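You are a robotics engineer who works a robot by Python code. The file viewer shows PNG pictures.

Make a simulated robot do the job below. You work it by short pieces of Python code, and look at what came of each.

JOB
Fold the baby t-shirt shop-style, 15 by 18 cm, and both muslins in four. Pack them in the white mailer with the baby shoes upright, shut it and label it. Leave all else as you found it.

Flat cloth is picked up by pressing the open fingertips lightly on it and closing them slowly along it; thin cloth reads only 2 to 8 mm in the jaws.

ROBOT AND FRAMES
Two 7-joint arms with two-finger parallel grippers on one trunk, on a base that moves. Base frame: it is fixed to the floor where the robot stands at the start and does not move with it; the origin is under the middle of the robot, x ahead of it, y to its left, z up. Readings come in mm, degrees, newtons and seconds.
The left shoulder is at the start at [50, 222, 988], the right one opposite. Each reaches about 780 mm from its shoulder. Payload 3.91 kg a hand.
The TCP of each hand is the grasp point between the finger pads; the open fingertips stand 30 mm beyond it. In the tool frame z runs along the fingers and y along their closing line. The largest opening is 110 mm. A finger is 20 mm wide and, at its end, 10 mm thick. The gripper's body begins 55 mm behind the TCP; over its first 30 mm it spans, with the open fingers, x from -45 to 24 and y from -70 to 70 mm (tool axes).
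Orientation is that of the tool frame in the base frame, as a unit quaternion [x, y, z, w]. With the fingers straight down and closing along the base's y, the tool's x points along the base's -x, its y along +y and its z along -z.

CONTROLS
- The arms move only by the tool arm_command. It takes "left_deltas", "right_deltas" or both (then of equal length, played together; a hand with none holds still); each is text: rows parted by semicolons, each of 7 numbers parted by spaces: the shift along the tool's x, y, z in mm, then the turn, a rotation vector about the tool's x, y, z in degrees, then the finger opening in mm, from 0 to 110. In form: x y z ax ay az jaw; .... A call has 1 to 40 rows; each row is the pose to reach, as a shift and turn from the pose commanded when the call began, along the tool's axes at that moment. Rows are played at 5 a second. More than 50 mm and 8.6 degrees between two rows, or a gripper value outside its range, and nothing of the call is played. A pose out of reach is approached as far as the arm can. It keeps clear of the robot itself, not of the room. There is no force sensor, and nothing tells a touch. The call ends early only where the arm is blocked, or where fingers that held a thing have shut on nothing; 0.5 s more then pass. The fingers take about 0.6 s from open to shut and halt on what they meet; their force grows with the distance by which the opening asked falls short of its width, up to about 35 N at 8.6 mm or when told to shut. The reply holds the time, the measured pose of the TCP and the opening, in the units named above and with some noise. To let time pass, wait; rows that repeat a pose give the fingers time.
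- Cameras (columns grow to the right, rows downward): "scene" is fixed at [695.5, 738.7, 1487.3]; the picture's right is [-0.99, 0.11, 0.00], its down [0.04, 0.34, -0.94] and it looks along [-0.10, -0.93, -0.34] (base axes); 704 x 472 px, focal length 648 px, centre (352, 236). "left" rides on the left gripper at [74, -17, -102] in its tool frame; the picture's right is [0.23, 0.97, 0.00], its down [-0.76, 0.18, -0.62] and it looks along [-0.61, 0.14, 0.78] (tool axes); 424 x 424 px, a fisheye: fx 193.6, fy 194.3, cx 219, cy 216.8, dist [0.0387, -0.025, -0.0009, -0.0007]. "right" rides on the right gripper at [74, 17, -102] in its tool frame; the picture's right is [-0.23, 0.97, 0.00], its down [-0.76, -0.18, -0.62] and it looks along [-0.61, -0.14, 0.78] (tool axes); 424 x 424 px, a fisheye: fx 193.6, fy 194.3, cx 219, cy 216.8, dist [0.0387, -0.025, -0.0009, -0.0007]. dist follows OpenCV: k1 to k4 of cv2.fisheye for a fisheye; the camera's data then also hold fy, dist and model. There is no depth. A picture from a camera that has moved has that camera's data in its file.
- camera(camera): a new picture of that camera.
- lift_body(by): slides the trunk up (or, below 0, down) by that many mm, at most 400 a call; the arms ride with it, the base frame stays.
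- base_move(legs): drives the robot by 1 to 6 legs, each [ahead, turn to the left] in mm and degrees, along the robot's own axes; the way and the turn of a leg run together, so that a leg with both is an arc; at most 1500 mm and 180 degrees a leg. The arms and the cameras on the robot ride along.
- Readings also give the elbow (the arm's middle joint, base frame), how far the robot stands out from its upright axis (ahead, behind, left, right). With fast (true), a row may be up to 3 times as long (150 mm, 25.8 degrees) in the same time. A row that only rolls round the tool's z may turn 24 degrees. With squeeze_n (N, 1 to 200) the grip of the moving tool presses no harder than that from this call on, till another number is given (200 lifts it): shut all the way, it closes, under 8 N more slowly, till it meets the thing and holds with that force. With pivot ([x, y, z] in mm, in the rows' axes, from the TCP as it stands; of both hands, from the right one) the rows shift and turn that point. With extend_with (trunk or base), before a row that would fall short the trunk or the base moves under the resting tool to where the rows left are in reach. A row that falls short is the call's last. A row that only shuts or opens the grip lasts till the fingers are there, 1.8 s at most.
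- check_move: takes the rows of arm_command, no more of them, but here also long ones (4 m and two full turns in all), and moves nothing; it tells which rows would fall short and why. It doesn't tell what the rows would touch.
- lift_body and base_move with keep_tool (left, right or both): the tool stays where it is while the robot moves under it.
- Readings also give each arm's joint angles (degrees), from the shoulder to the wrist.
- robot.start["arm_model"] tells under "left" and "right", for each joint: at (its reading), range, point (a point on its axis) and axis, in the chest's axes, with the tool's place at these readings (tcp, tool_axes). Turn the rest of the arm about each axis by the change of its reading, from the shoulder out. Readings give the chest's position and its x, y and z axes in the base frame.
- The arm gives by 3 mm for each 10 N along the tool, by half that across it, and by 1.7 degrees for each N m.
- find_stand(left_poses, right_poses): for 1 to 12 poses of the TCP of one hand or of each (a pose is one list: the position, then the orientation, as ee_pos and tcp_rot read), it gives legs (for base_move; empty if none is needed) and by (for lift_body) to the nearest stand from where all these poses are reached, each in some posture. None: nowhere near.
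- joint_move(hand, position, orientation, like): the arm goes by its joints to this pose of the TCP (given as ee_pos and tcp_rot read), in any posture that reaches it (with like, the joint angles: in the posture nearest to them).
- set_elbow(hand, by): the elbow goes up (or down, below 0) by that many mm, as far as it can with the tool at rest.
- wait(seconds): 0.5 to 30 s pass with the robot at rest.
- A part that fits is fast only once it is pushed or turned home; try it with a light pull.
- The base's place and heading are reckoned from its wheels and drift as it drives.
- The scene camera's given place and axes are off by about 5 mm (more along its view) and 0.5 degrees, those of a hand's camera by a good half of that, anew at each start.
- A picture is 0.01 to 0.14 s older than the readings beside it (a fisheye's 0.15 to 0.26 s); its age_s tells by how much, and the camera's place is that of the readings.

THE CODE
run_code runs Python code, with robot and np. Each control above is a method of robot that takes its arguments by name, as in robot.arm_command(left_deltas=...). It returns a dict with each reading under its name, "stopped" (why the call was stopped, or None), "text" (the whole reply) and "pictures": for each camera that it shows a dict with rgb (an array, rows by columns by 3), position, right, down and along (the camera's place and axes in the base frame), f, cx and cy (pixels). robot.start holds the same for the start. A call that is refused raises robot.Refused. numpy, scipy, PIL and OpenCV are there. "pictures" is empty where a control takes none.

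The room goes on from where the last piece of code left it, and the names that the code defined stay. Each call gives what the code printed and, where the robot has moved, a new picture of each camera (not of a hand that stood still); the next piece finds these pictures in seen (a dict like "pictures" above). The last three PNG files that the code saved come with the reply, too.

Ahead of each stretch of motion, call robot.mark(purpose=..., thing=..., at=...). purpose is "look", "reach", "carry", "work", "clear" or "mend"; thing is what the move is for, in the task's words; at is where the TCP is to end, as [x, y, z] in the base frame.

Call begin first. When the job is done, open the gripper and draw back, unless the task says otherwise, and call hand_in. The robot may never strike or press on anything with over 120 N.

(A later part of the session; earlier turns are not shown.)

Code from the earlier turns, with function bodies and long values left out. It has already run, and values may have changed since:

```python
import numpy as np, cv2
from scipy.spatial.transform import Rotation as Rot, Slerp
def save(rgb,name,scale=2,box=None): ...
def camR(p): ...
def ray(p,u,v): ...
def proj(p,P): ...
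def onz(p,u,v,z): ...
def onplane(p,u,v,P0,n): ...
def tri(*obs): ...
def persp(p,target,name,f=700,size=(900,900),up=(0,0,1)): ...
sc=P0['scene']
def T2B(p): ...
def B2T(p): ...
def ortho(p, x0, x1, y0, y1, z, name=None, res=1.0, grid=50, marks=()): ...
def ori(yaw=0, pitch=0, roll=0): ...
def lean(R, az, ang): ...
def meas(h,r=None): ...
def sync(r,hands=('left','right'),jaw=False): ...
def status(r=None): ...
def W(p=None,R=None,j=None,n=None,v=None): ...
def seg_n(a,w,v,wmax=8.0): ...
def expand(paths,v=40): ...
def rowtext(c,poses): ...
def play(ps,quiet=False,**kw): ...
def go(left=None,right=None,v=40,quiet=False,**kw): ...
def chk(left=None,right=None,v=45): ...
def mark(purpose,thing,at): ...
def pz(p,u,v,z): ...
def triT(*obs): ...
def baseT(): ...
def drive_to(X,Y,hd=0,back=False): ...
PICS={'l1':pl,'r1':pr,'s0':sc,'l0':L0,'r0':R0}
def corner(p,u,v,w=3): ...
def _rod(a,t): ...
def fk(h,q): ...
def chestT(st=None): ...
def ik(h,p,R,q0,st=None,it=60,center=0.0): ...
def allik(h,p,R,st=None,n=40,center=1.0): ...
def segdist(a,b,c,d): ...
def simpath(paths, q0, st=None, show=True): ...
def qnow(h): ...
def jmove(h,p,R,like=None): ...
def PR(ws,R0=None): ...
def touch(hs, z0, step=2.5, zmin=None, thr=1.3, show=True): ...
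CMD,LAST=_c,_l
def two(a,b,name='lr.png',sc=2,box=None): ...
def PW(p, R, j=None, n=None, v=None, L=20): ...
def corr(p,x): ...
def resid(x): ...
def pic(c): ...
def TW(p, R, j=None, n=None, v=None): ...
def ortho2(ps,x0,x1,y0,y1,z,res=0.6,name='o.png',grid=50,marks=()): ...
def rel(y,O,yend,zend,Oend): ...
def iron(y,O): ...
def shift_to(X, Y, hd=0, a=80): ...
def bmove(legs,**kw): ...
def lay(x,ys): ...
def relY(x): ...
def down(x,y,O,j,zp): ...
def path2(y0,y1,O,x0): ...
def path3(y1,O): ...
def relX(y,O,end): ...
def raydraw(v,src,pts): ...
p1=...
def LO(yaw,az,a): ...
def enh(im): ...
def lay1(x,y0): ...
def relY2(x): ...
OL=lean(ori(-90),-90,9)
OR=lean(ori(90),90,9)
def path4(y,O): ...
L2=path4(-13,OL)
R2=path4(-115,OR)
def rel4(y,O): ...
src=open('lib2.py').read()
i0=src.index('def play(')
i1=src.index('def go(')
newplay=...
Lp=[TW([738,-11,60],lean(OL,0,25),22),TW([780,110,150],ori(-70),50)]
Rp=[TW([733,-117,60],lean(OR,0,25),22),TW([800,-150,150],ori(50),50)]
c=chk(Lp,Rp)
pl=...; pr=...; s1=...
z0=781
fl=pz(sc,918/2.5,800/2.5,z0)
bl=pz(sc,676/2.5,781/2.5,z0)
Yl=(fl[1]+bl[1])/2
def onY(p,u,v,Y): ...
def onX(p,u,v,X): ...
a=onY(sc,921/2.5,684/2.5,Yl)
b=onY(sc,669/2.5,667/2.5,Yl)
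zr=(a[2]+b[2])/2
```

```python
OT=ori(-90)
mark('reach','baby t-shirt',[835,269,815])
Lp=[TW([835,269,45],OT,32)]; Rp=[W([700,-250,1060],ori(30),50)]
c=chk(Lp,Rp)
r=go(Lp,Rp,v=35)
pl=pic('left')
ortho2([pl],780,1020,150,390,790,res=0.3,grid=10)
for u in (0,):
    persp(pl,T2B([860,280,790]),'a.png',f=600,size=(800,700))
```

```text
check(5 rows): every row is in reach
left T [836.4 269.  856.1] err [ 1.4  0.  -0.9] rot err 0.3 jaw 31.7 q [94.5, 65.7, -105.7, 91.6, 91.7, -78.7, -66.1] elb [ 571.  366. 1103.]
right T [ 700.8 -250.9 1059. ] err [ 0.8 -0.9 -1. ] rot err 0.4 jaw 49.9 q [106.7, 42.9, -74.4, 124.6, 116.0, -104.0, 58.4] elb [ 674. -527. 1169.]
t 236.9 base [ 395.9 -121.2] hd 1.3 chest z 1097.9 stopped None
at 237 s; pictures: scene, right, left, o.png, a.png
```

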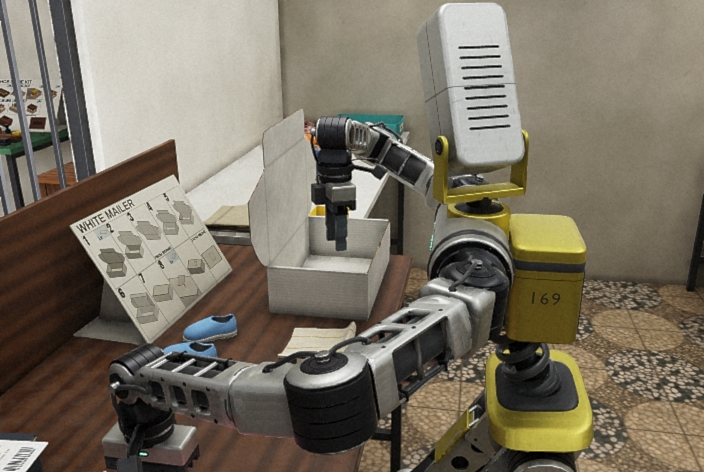

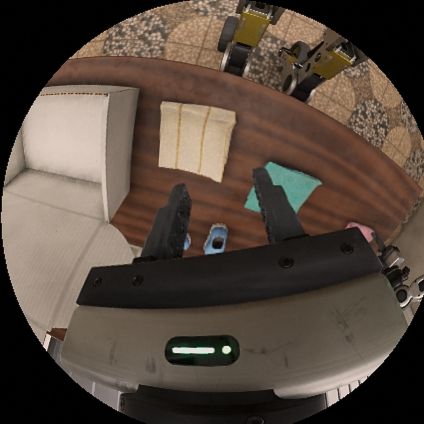

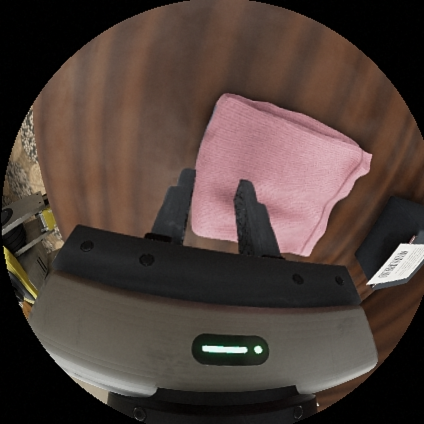

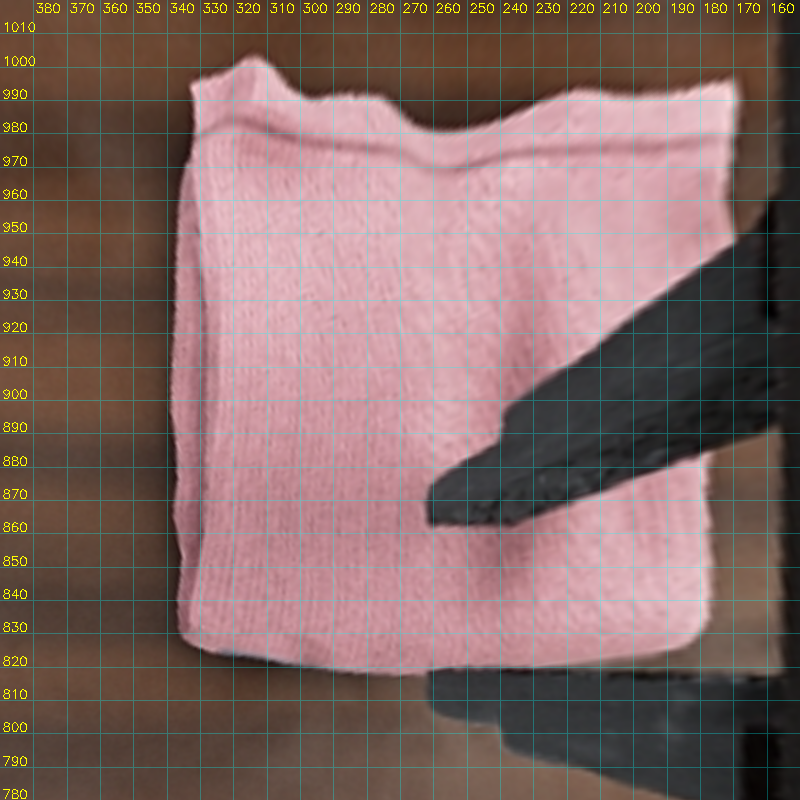

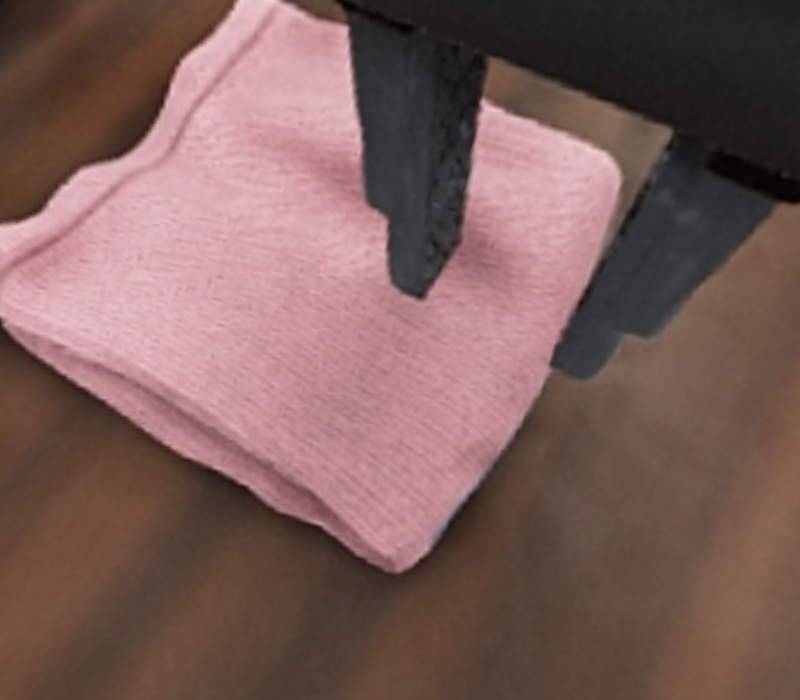

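```python
r=go([TW([833.5,267,10],OT,33,v=13),TW([833.5,267,1.5],OT,n=2),W(n=1)])
p0=pic('left')
r=go([TW([840,267,1.5],OT,0,n=8),W(n=2)])
p1=pic('left'); two(p0,p1,'a.png',sc=3,box=(110,60,370,280))
if r['left_gripper_width']>3:
    mark('carry','baby t-shirt',[850,267,990])
    r=go([TW([846,267,50],OT,v=15),TW([880,267,130],OT,v=20),TW([880,250,190],OT,v=20)])
pl=pic('left'); s1=pic('scene'); save(pl['rgb'],'l.png',2.5); save(s1['rgb'],'b.png',3.5,(20,300,300,472))
```

```text
left T [835.5 266.4 818.1] err [ 2.  -0.6  4.6] rot err 0.2 jaw 31.4 q [91.4, 64.2, -109.0, 90.5, 90.3, -72.2, -65.3] elb [ 578.  363. 1095.]
right T [ 700.  -251.3 1059.3] err [ 0.  -1.3 -0.7] rot err 0.4 jaw 49.9 q [106.6, 42.9, -74.5, 124.6, 116.0, -104.0, 58.4] elb [ 674. -527. 1170.]
t 238.3 base [ 395.9 -121.2] hd 1.3 chest z 1098.4 stopped None
NOTE ['stopped in row 6 (left hand): the held thing left the tool; the commanded pose is now the measured one']
STOPPED stopped in row 6 (left hand): the held thing left the tool; the commanded pose is now the measured one
left T [840.  265.8 819. ] err [-0.  -1.2  5.5] rot err 0.5 jaw 7.7 q [91.2, 63.7, -108.6, 89.7, 90.5, -72.3, -65.8] elb [ 581.  362. 1095.]
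right T [ 700.4 -251.2 1059.3] err [ 0.4 -1.2 -0.7] rot err 0.4 jaw 49.9 q [106.7, 42.9, -74.5, 124.6, 116.0, -104.1, 58.4] elb [ 674. -527. 1170.]
t 240.6 base [ 395.9 -121.2] hd 1.3 chest z 1098.2 stopped stopped in row 6 (left hand): the held thing left the tool; the commanded pose is now the measured one
jaw cmd may be stale
Traceback (most recent call last):
  File "code66", line 3, in <module>
    r=go([TW([840,267,1.5],OT,0,n=8),W(n=2)])
RuntimeError: stopped
at 241 s; pictures: scene, left
```

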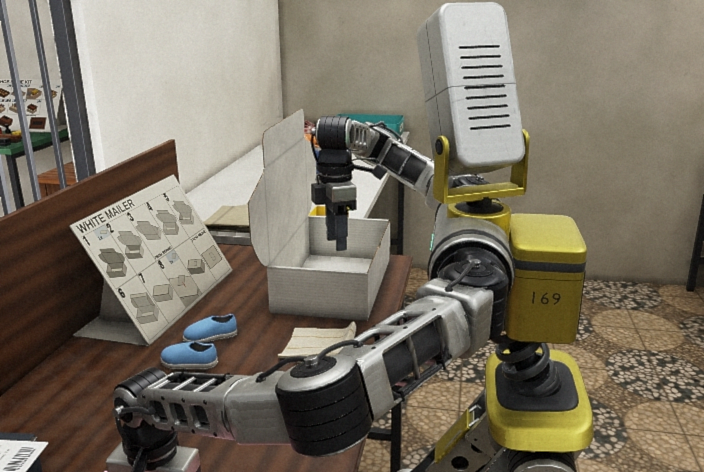

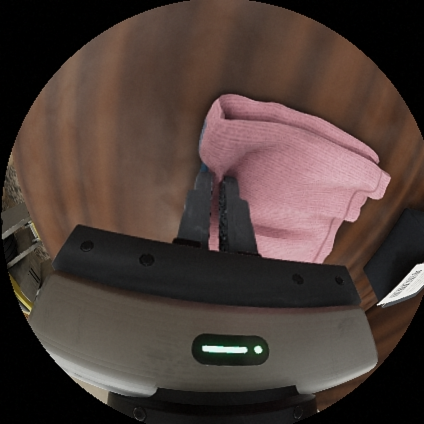

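```python
CMD['left']=(CMD['left'][0],CMD['left'][1],8.0)
p=CMD['left'][0]
r=go([W(p+[1.5,0,-2],j=0,n=2),W(n=2)])
p1=pic('left'); two(p0,p1,'a.png',sc=3,box=(130,60,390,280))
```

```text
left T [841.4 265.7 818.5] err [-0.1 -0.1  1.5] rot err 0.2 jaw 3.4 q [91.1, 63.5, -108.5, 89.5, 90.3, -72.1, -65.8] elb [ 581.  361. 1095.]
right T [ 700.3 -251.3 1059.3] err [ 0.3 -1.3 -0.7] rot err 0.4 jaw 49.9 q [106.6, 42.9, -74.5, 124.6, 116.0, -104.1, 58.4] elb [ 674. -527. 1170.]
t 241.4 base [ 395.9 -121.2] hd 1.3 chest z 1098.3 stopped None
at 241 s; pictures: scene, left, a.png
```

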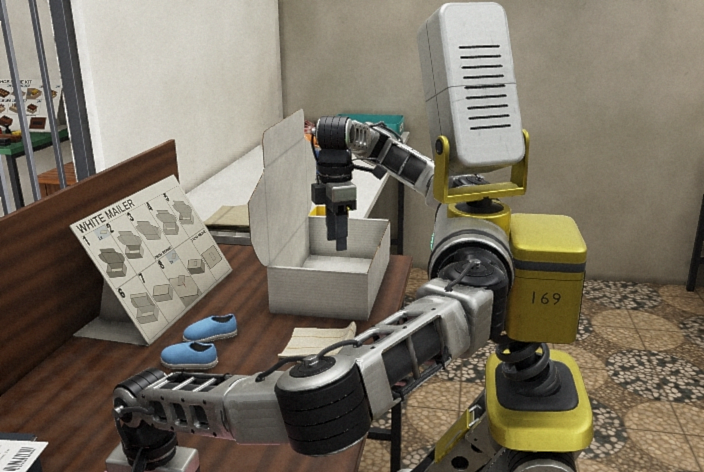

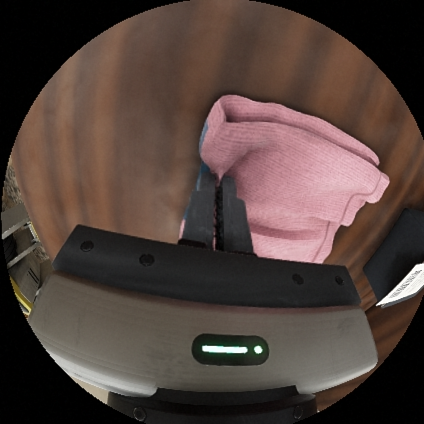

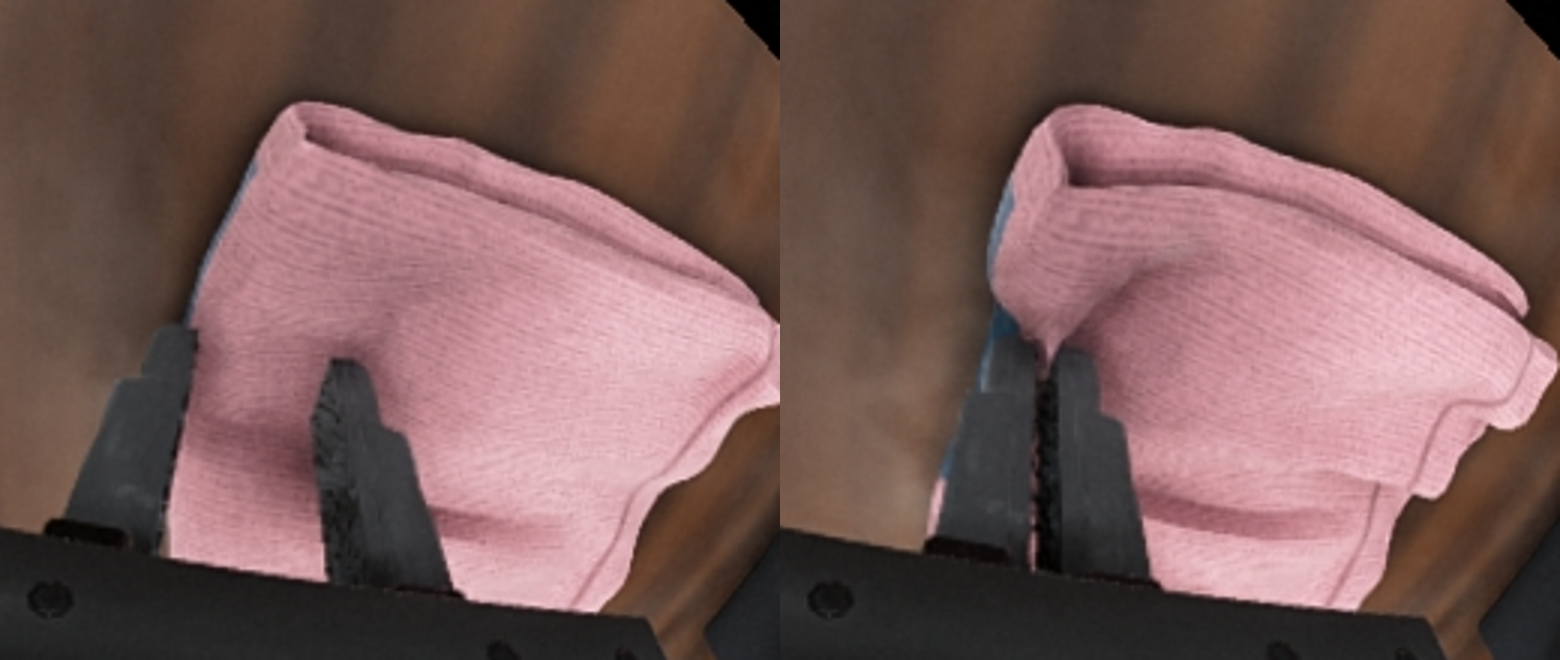

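```python
mark('carry','baby t-shirt',[850,120,1030])
r=go([TW([848,266,50],OT,v=15),TW([885,266,130],OT,v=20),TW([885,255,200],OT,v=20)])
pl=pic('left'); s1=pic('scene'); save(pl['rgb'],'l.png',2.5); save(s1['rgb'],'b.png',3.5,(20,280,300,472))
```

```text
left T [ 886.3  255.4 1010.6] err [ 1.3  0.4 -1.4] rot err 0.2 jaw 3.4 q [109.8, 54.4, -101.0, 76.2, 99.9, -97.8, -69.9] elb [ 612.  335. 1158.]
right T [ 700.7 -250.9 1059.2] err [ 0.7 -0.9 -0.8] rot err 0.4 jaw 49.9 q [106.7, 42.9, -74.5, 124.6, 116.0, -104.1, 58.4] elb [ 674. -527. 1170.]
t 244.5 base [ 395.9 -121.2] hd 1.3 chest z 1098.2 stopped None
at 245 s; pictures: scene, left, l.png, b.png
```

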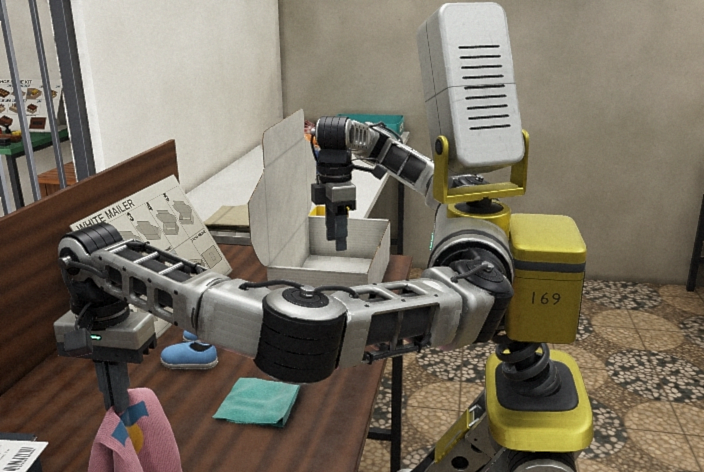

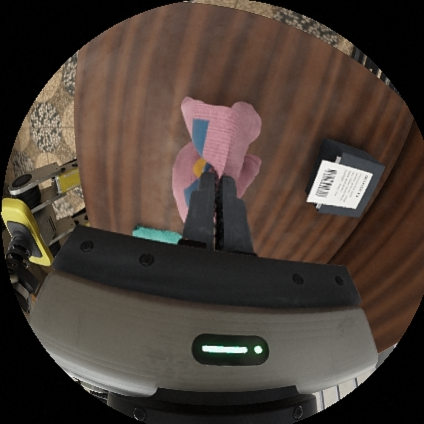

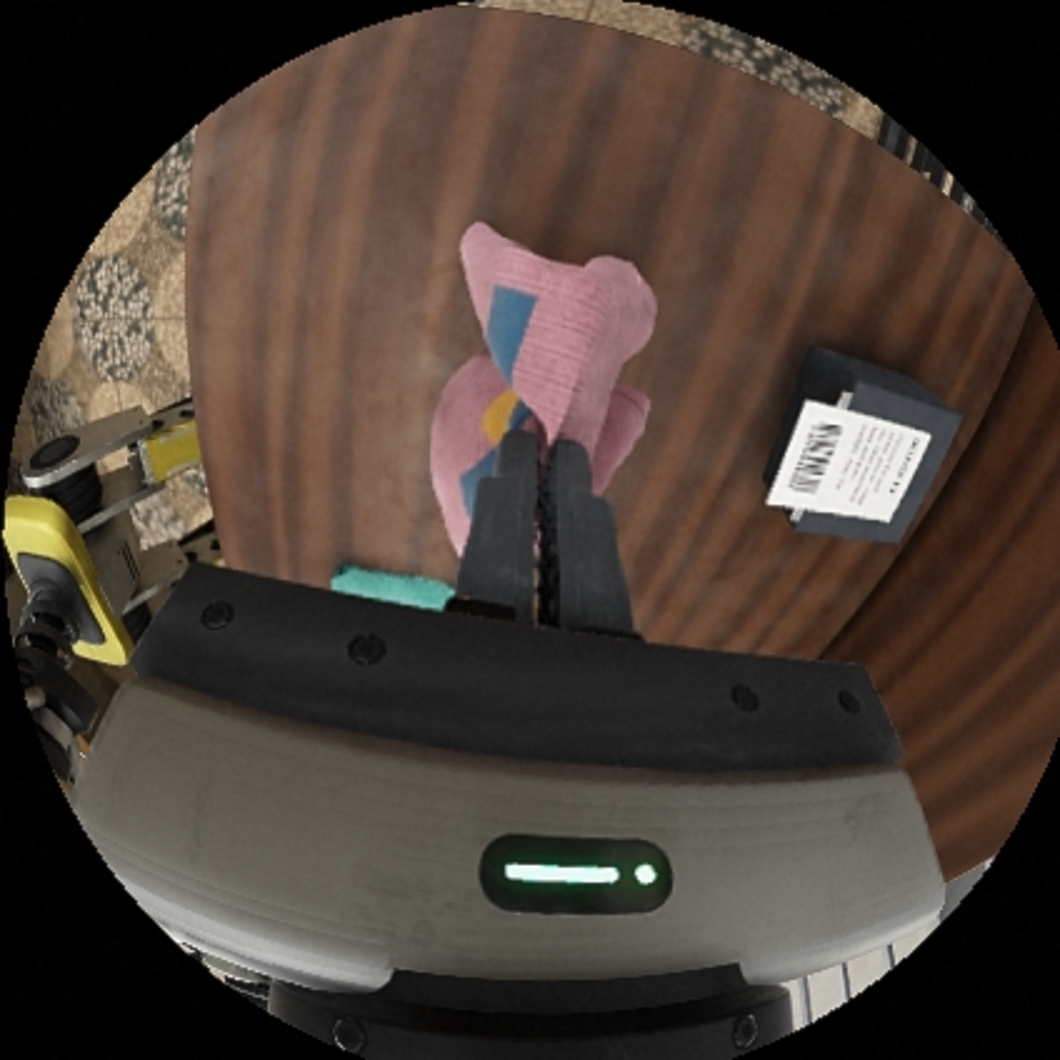

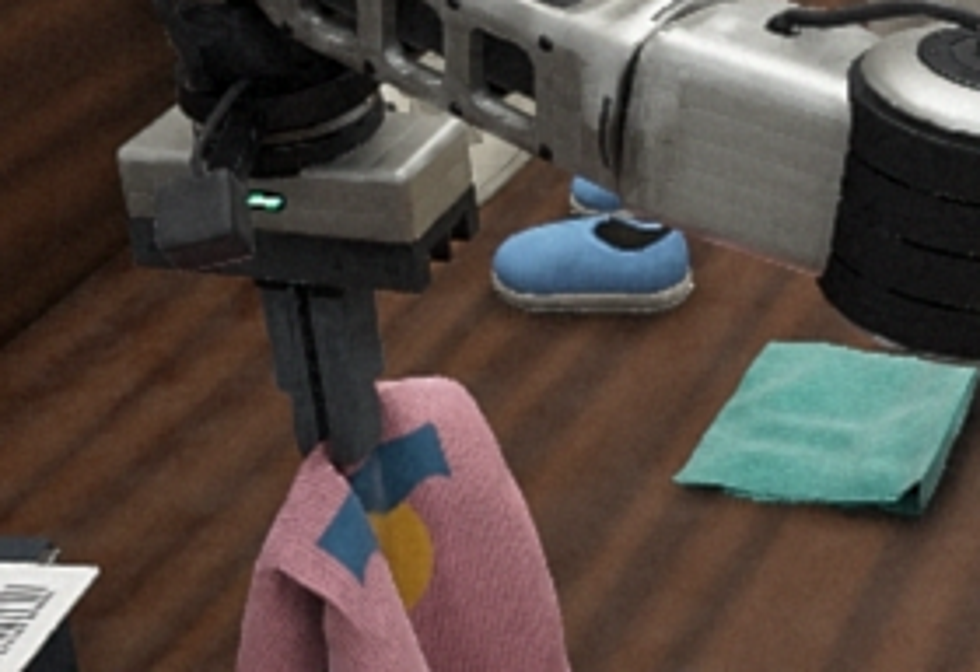

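```python
Lp=[TW([800,120,280],LO(-90,0,8)),TW([745,-45,335],LO(-90,0,15))]
c=chk(Lp)
if 'every row' in c['text']:
    mark('carry','baby t-shirt',[745,-500,1145])
    r=go(Lp,v=28)
    legs=shift_to(400,-570,0,a=200); print(legs)
    # sweep check against the lid
    p,h=baseT(); Rb=Rot.from_euler('z',h,degrees=True); pts=[Rb.inv().apply(np.r_[B2T(r[k])[:2]-p,0]) for k in ('left_elbow','right_elbow','left_ee_pos','right_ee_pos')]
    q=np.array(p,float); t=np.radians(h); mx=0
    for L,d in legs:
        for i in range(20):
            dd=np.radians(d)/20; q=q+L/20*np.array([np.cos(t+dd/2),np.sin(t+dd/2)]); t+=dd
            for a in pts:
                w=q+Rot.from_euler('z',t).apply(a)[:2]
                if -900<w[1]<-280: mx=max(mx,w[0])
    print('furthest X of elbows/hands beside the lid',mx)
    if mx<810:
        r=bmove(legs)
        pl=pic('left'); pr=pic('right'); s1=pic('scene'); two(pl,pr); PICS['l19']=pl; PICS['r19']=pr
```

```text
check(10 rows): every row is in reach
left T [ 738.8  -43.7 1145.1] err [ 1.6  1.3 -0.9] rot err 0.6 jaw 3.4 q [130.2, 29.7, -87.0, 109.3, 116.5, -96.6, -9.4] elb [ 640.  234. 1272.]
right T [ 700.7 -250.6 1059.2] err [ 0.7 -0.6 -0.8] rot err 0.4 jaw 49.9 q [106.7, 42.8, -74.5, 124.6, 116.0, -104.1, 58.4] elb [ 674. -527. 1170.]
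t 249.9 base [ 395.9 -121.2] hd 1.3 chest z 1098.1 stopped None
[[-200, -90.64747698962644], [446.9380939099203, 0], [200, 89.34747698962644]]
furthest X of elbows/hands beside the lid 744.5569165327453
left T [ 743.7 -508.3 1145. ] err [0. 0. 0.] rot err 0.0 jaw 3.0 q [130.2, 29.8, -86.9, 109.7, 116.3, -96.6, -9.1] elb [ 653. -227. 1272.]
right T [ 700.4 -713.9 1059.1] err [0. 0. 0.] rot err 0.0 jaw 49.9 q [106.6, 42.7, -74.4, 124.5, 116.0, -104.1, 58.5] elb [ 666. -990. 1169.]
t 260.5 base [ 396.7 -578.7] hd -0.2 chest z 1098.1 stopped None
at 261 s; pictures: scene, right, left, lr.png
```

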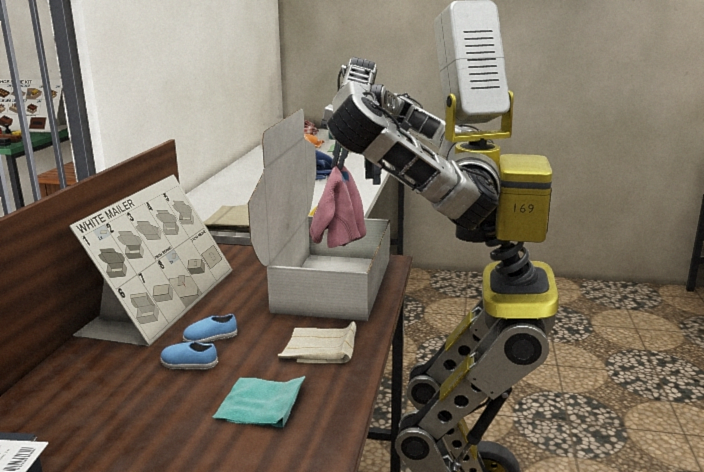

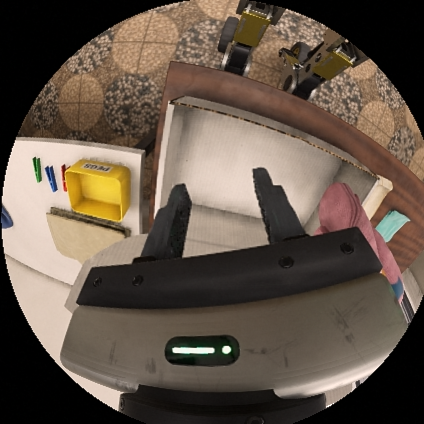

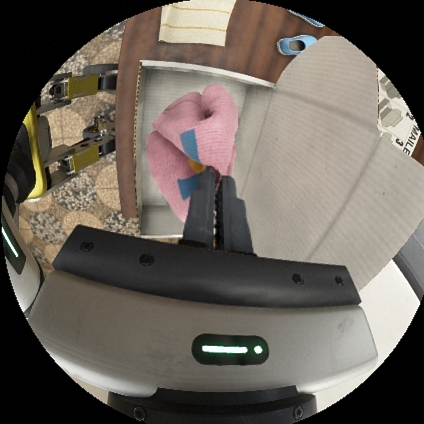

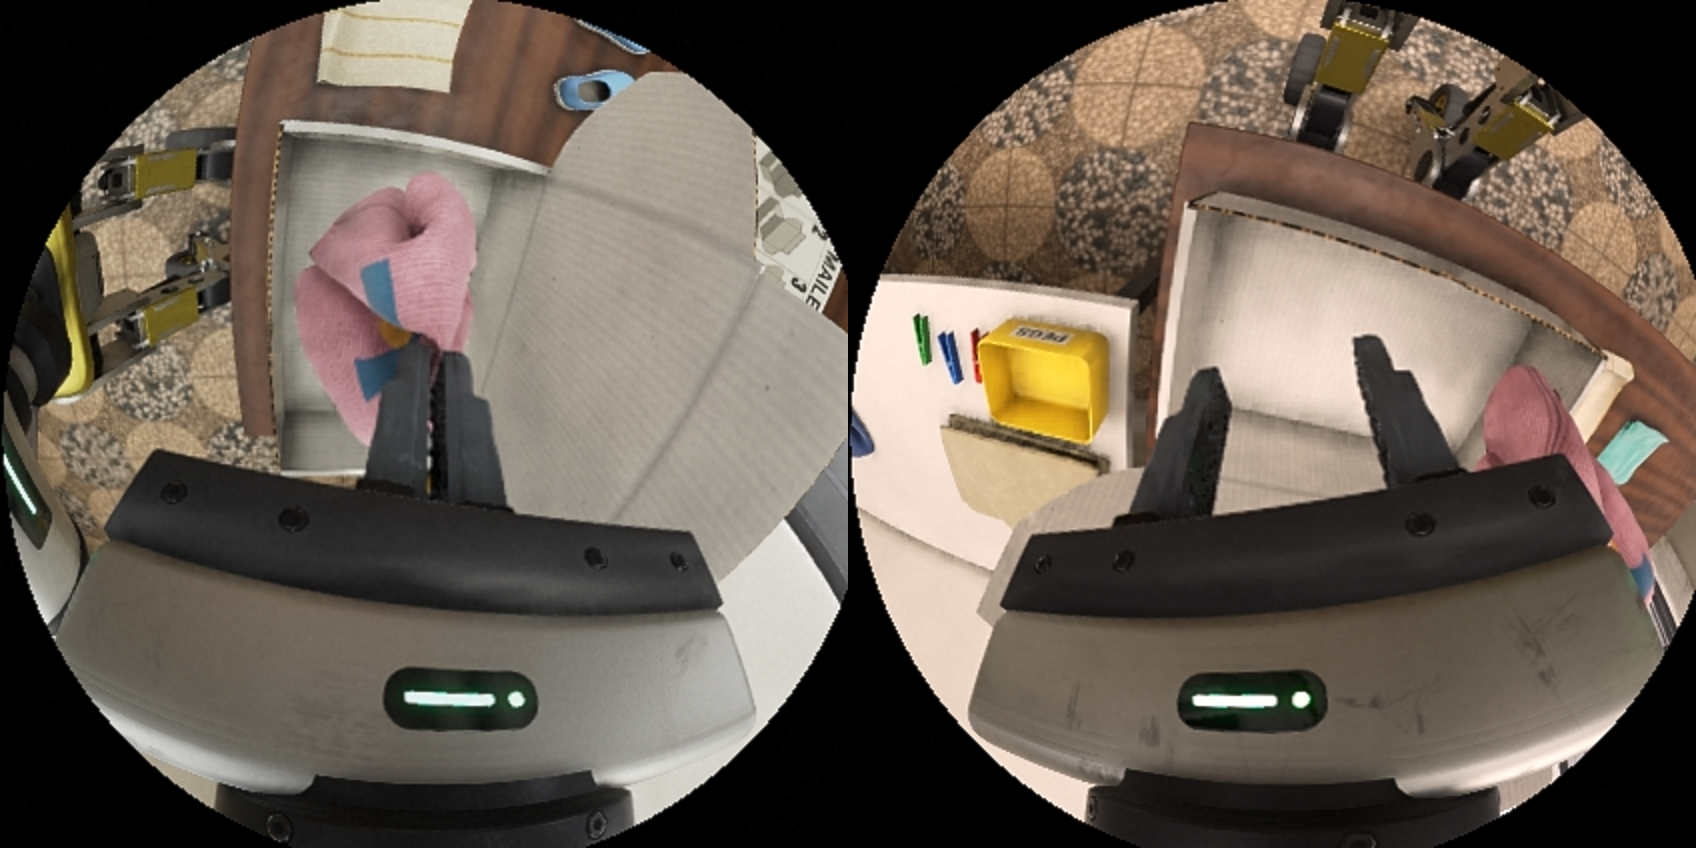

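```python
def avgpic(c,n=5):
    p=pic(c); p=dict(p); p['rgb']=np.mean([p['rgb'].astype(float)]+[pic(c)['rgb'].astype(float) for i in range(n-1)],0); return p
s1=avgpic('scene'); save(s1['rgb'],'a.png',7,(280,140,400,270))
print('front-left rim',triT((pl,283/2,122/2),(pr,(1609-848)/2,353/2)))
print('front-right rim',triT((pl,279/2,472/2),(pr,(1187-848)/2,203/2)))
ortho2([pl,pr],620,960,-830,-380,897,res=0.55,grid=25)
```

```text
front-left rim (array([ 663.3, -410.5,  898.5]), [3.9, 3.9])
front-right rim (array([ 664.6, -791. ,  893.6]), [0.1, 0.1])
at 262 s; pictures: a.png, o.png
```

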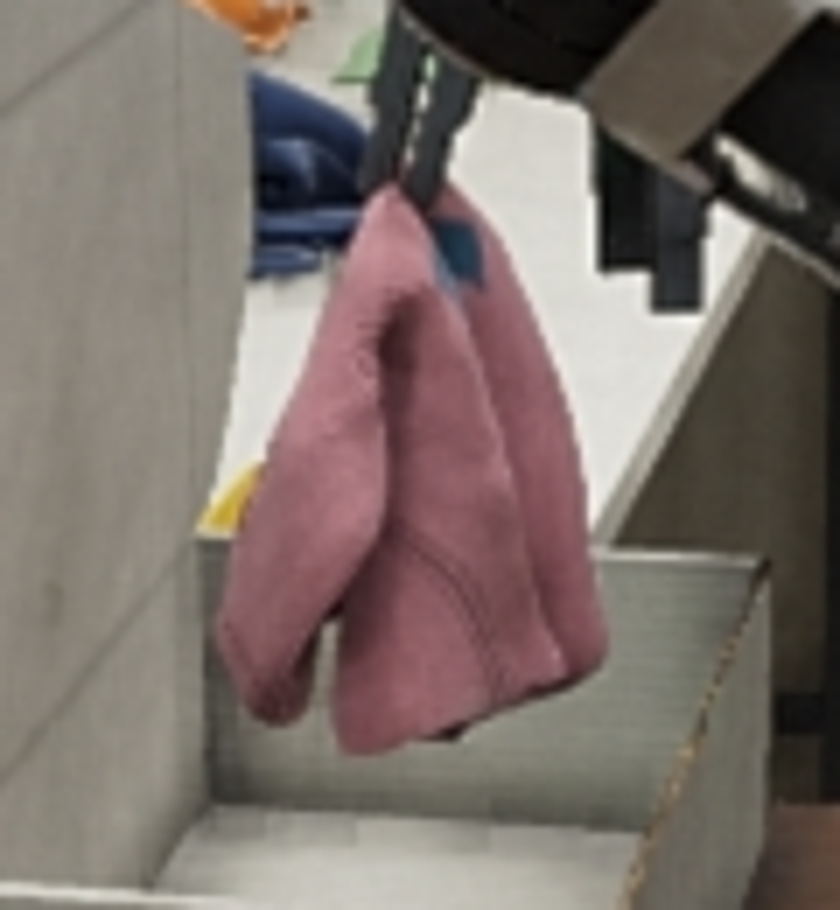

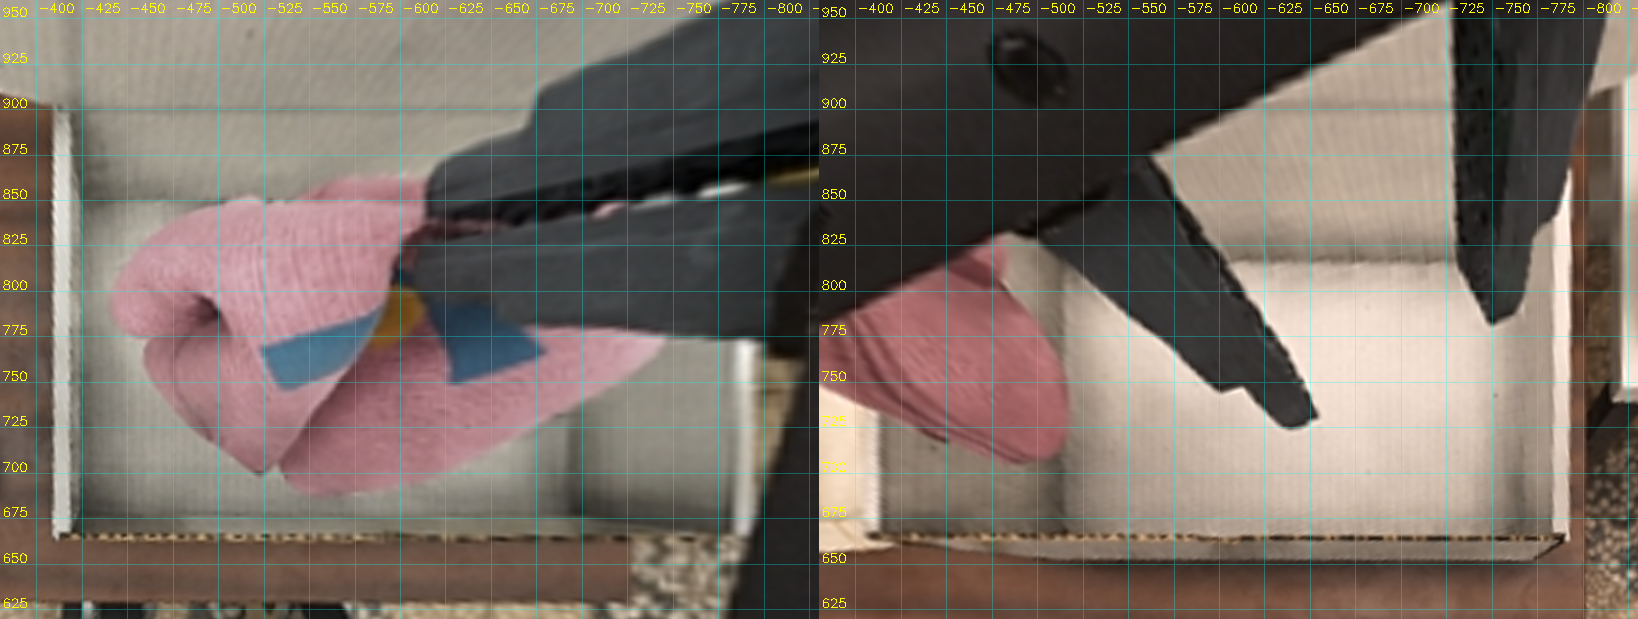

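```python
Rp=[TW([750,-840,260],LO(60,90,12),60),TW([770,-905,250],LO(90,90,25),80),W()]
Lp=[TW([770,-550,320],LO(-50,0,10)),TW([780,-640,285],LO(0,-90,10)),TW([780,-715,222],LO(0,-90,14))]
c=chk(Lp,Rp)
if 'every row' in c['text']:
    mark('carry','baby t-shirt',[780,-600,830])
    r=go(Lp,Rp,v=22)
    pl=pic('left'); pr=pic('right'); two(pl,pr); s1=avgpic('scene',3); save(s1['rgb'],'a.png',6,(270,150,410,290))
```

```text
check(16 rows): every row is in reach
left T [ 780.1 -707.5 1032.8] err [ 0.1  0.3 -0.3] rot err 0.2 jaw 3.0 q [120.6, -1.2, -102.8, 82.8, 125.3, -68.3, 77.7] elb [ 706. -383. 1245.]
right T [ 770.5 -917.4 1059.1] err [ 0.5  0.3 -0.1] rot err 0.2 jaw 80.2 q [91.5, 77.8, -65.9, 101.5, 118.8, -102.8, -57.5] elb [  526. -1088.  1108.]
t 266.7 base [ 396.8 -578.6] hd -0.2 chest z 1098.0 stopped None
at 268 s; pictures: scene, right, left, lr.png, a.png
```

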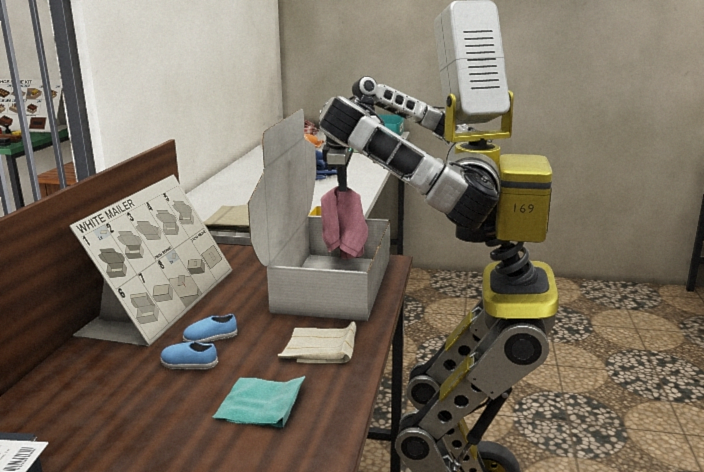

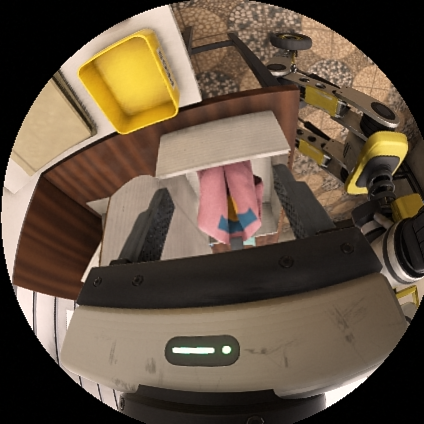

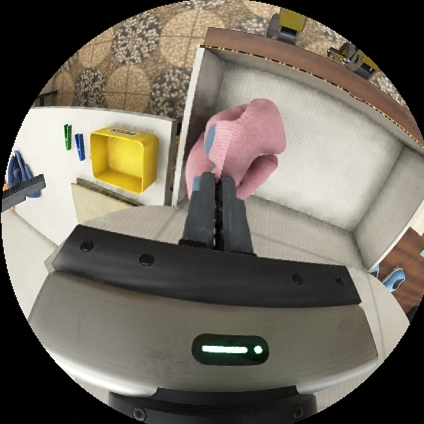

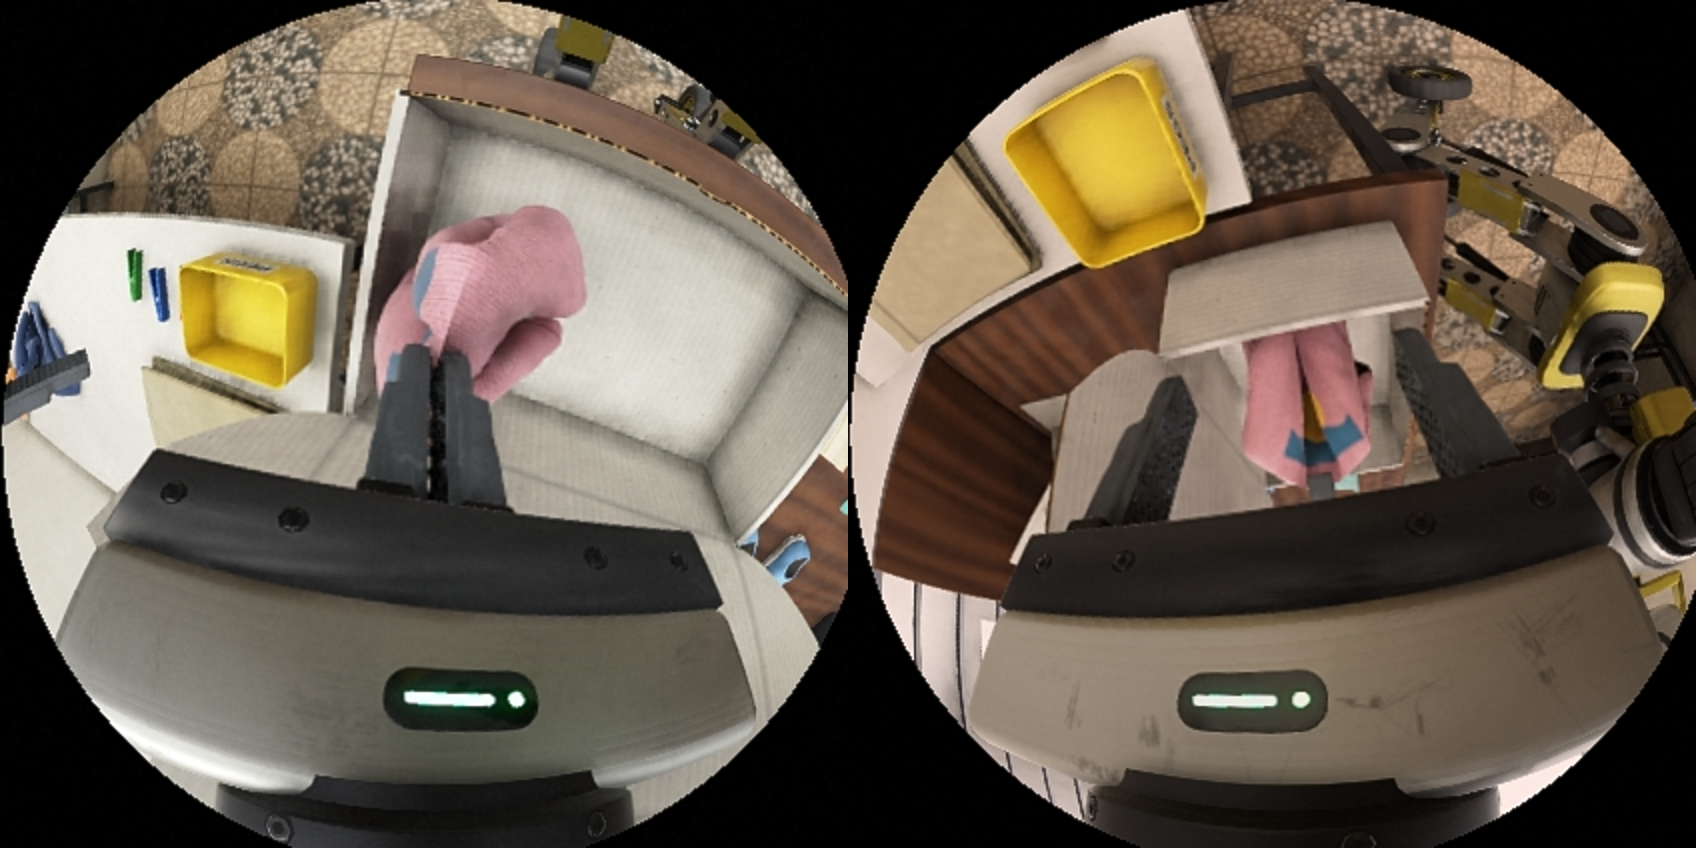

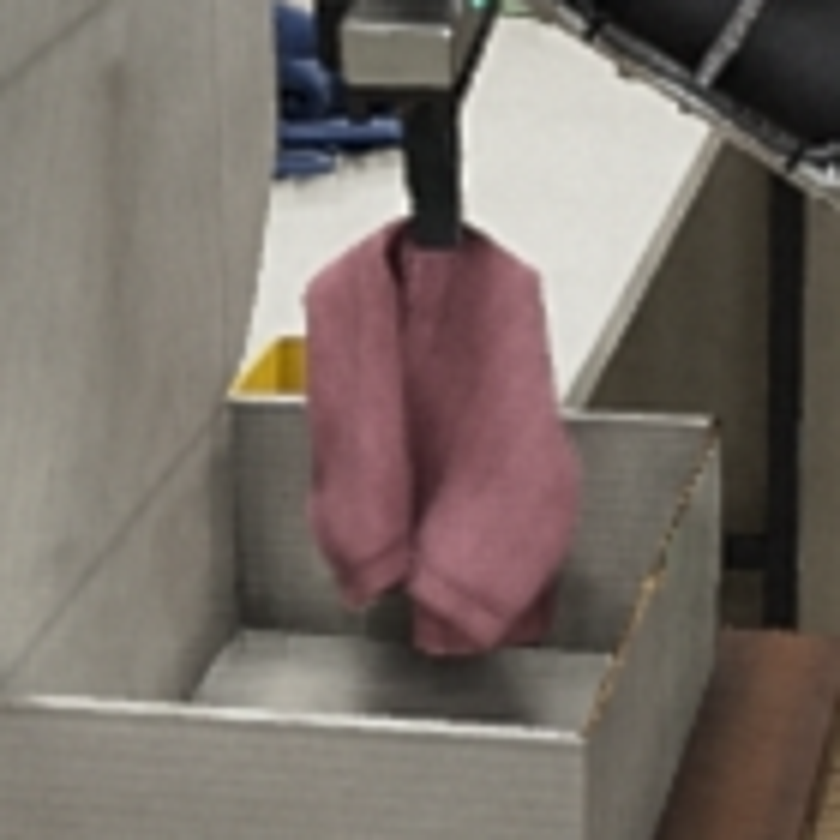

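```python
Lp=[TW([780,-720,198],LO(0,-90,14)),TW([780,-698,168],LO(0,-90,16)),TW([780,-612,66],LO(0,-90,26)),TW([780,-578,22],LO(0,-90,33))]
c=chk(Lp)
if 'every row' in c['text']:
    r=go(Lp,v=16)
    pl=pic('left'); pr=pic('right'); two(pl,pr); s1=avgpic('scene',3); save(s1['rgb'],'a.png',6,(270,170,410,310))
```

```text
check(8 rows): every row is in reach
left T [ 780.4 -561.6  828.7] err [ 0.4  0.1 -0.5] rot err 0.3 jaw 3.0 q [99.6, 31.4, -123.5, 111.1, 101.5, -28.7, 67.7] elb [ 710. -216. 1130.]
right T [ 770.4 -917.5 1059.1] err [ 0.4  0.2 -0.1] rot err 0.2 jaw 80.2 q [91.6, 77.8, -65.9, 101.4, 118.9, -102.9, -57.4] elb [  526. -1088.  1108.]
t 273.5 base [ 396.8 -578.6] hd -0.2 chest z 1097.3 stopped None
at 274 s; pictures: scene, left, lr.png, a.png
```

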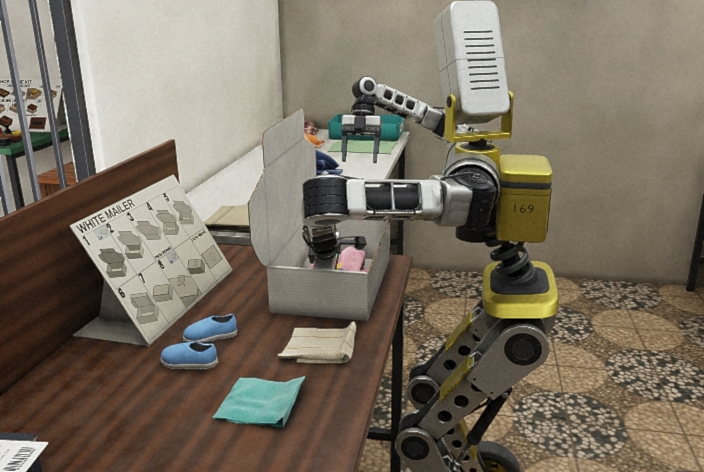

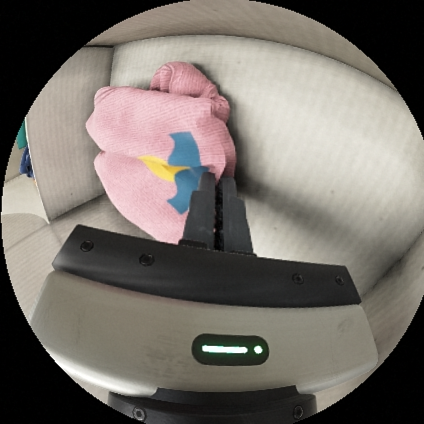

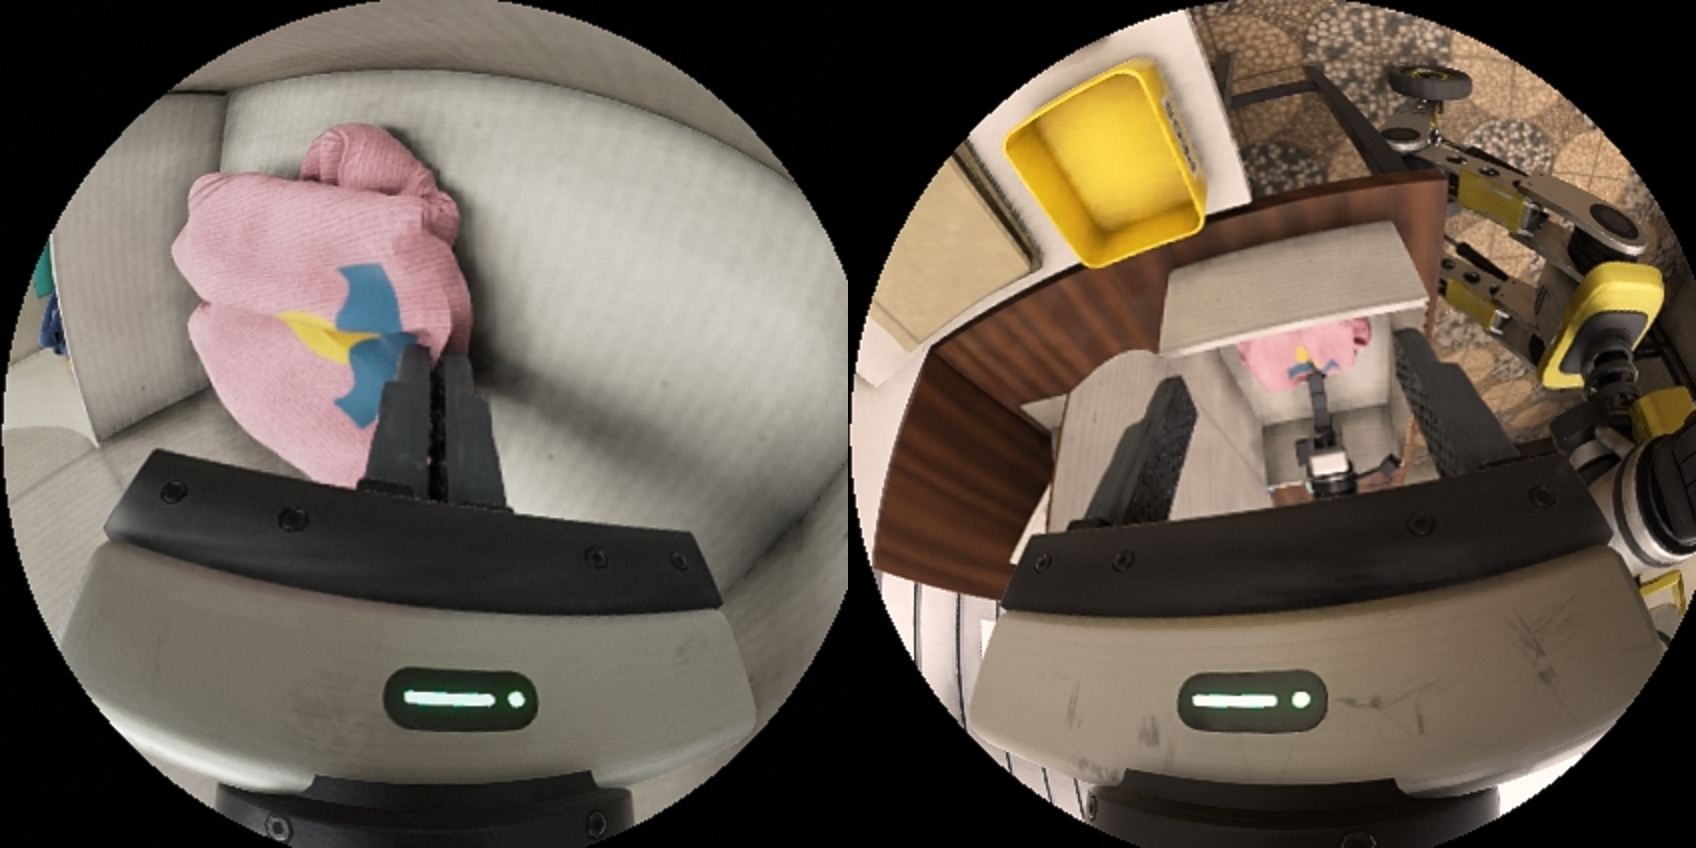

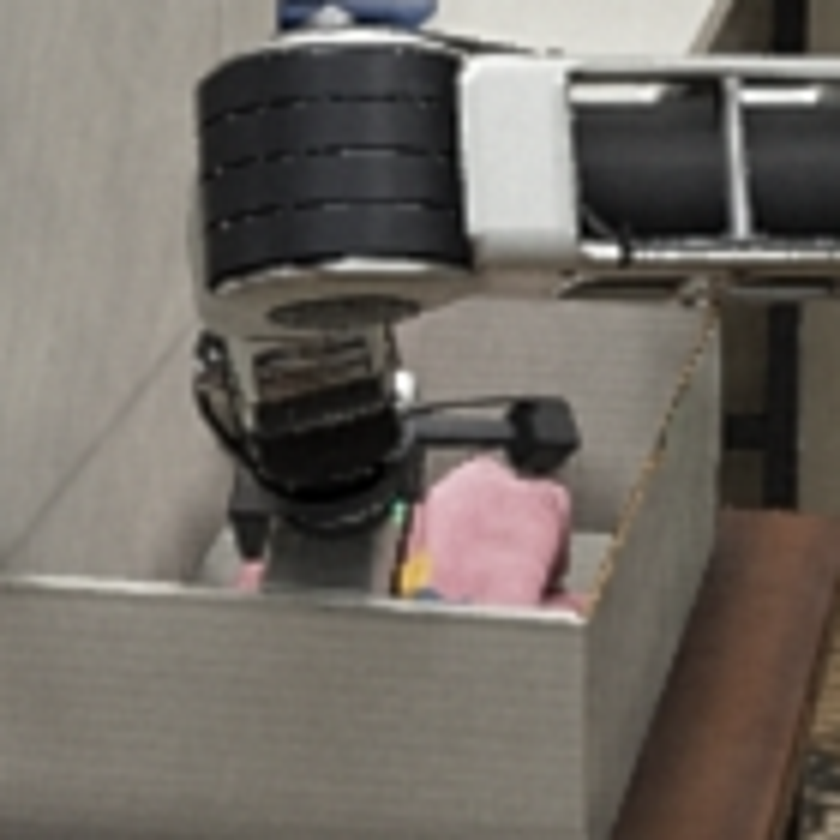

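```python
mark('mend','baby t-shirt',[770,-560,1070])
Lp=[TW([780,-612,66],LO(0,-90,26)),TW([780,-680,175],LO(0,-90,16)),TW([780,-660,240],LO(-15,-90,10)),TW([770,-560,262],LO(-90,0,5))]
Rp=[W(),W(),W(),TW([770,-760,270],LO(90,90,40),80)]
c=chk(Lp,Rp)
if 'every row' in c['text']:
    r=go(Lp,Rp,v=20)
    pl=pic('left'); pr=pic('right'); two(pl,pr); s1=avgpic('scene',3); save(s1['rgb'],'a.png',6,(270,150,410,290))
```

```text
check(18 rows): every row is in reach
left T [ 768.  -559.6 1074.2] err [0.6 0.4 0.3] rot err 0.1 jaw 2.9 q [121.5, 19.5, -93.3, 101.8, 115.6, -90.5, -8.0] elb [ 694. -277. 1247.]
right T [ 770.3 -778.9 1075.3] err [0.3 0.4 0.3] rot err 0.1 jaw 80.2 q [90.8, 69.2, -66.4, 112.0, 127.4, -82.8, -41.5] elb [  568. -1073.  1108.]
t 278.8 base [ 396.8 -578.6] hd -0.2 chest z 1098.3 stopped None
at 280 s; pictures: scene, right, left, lr.png, a.png
```

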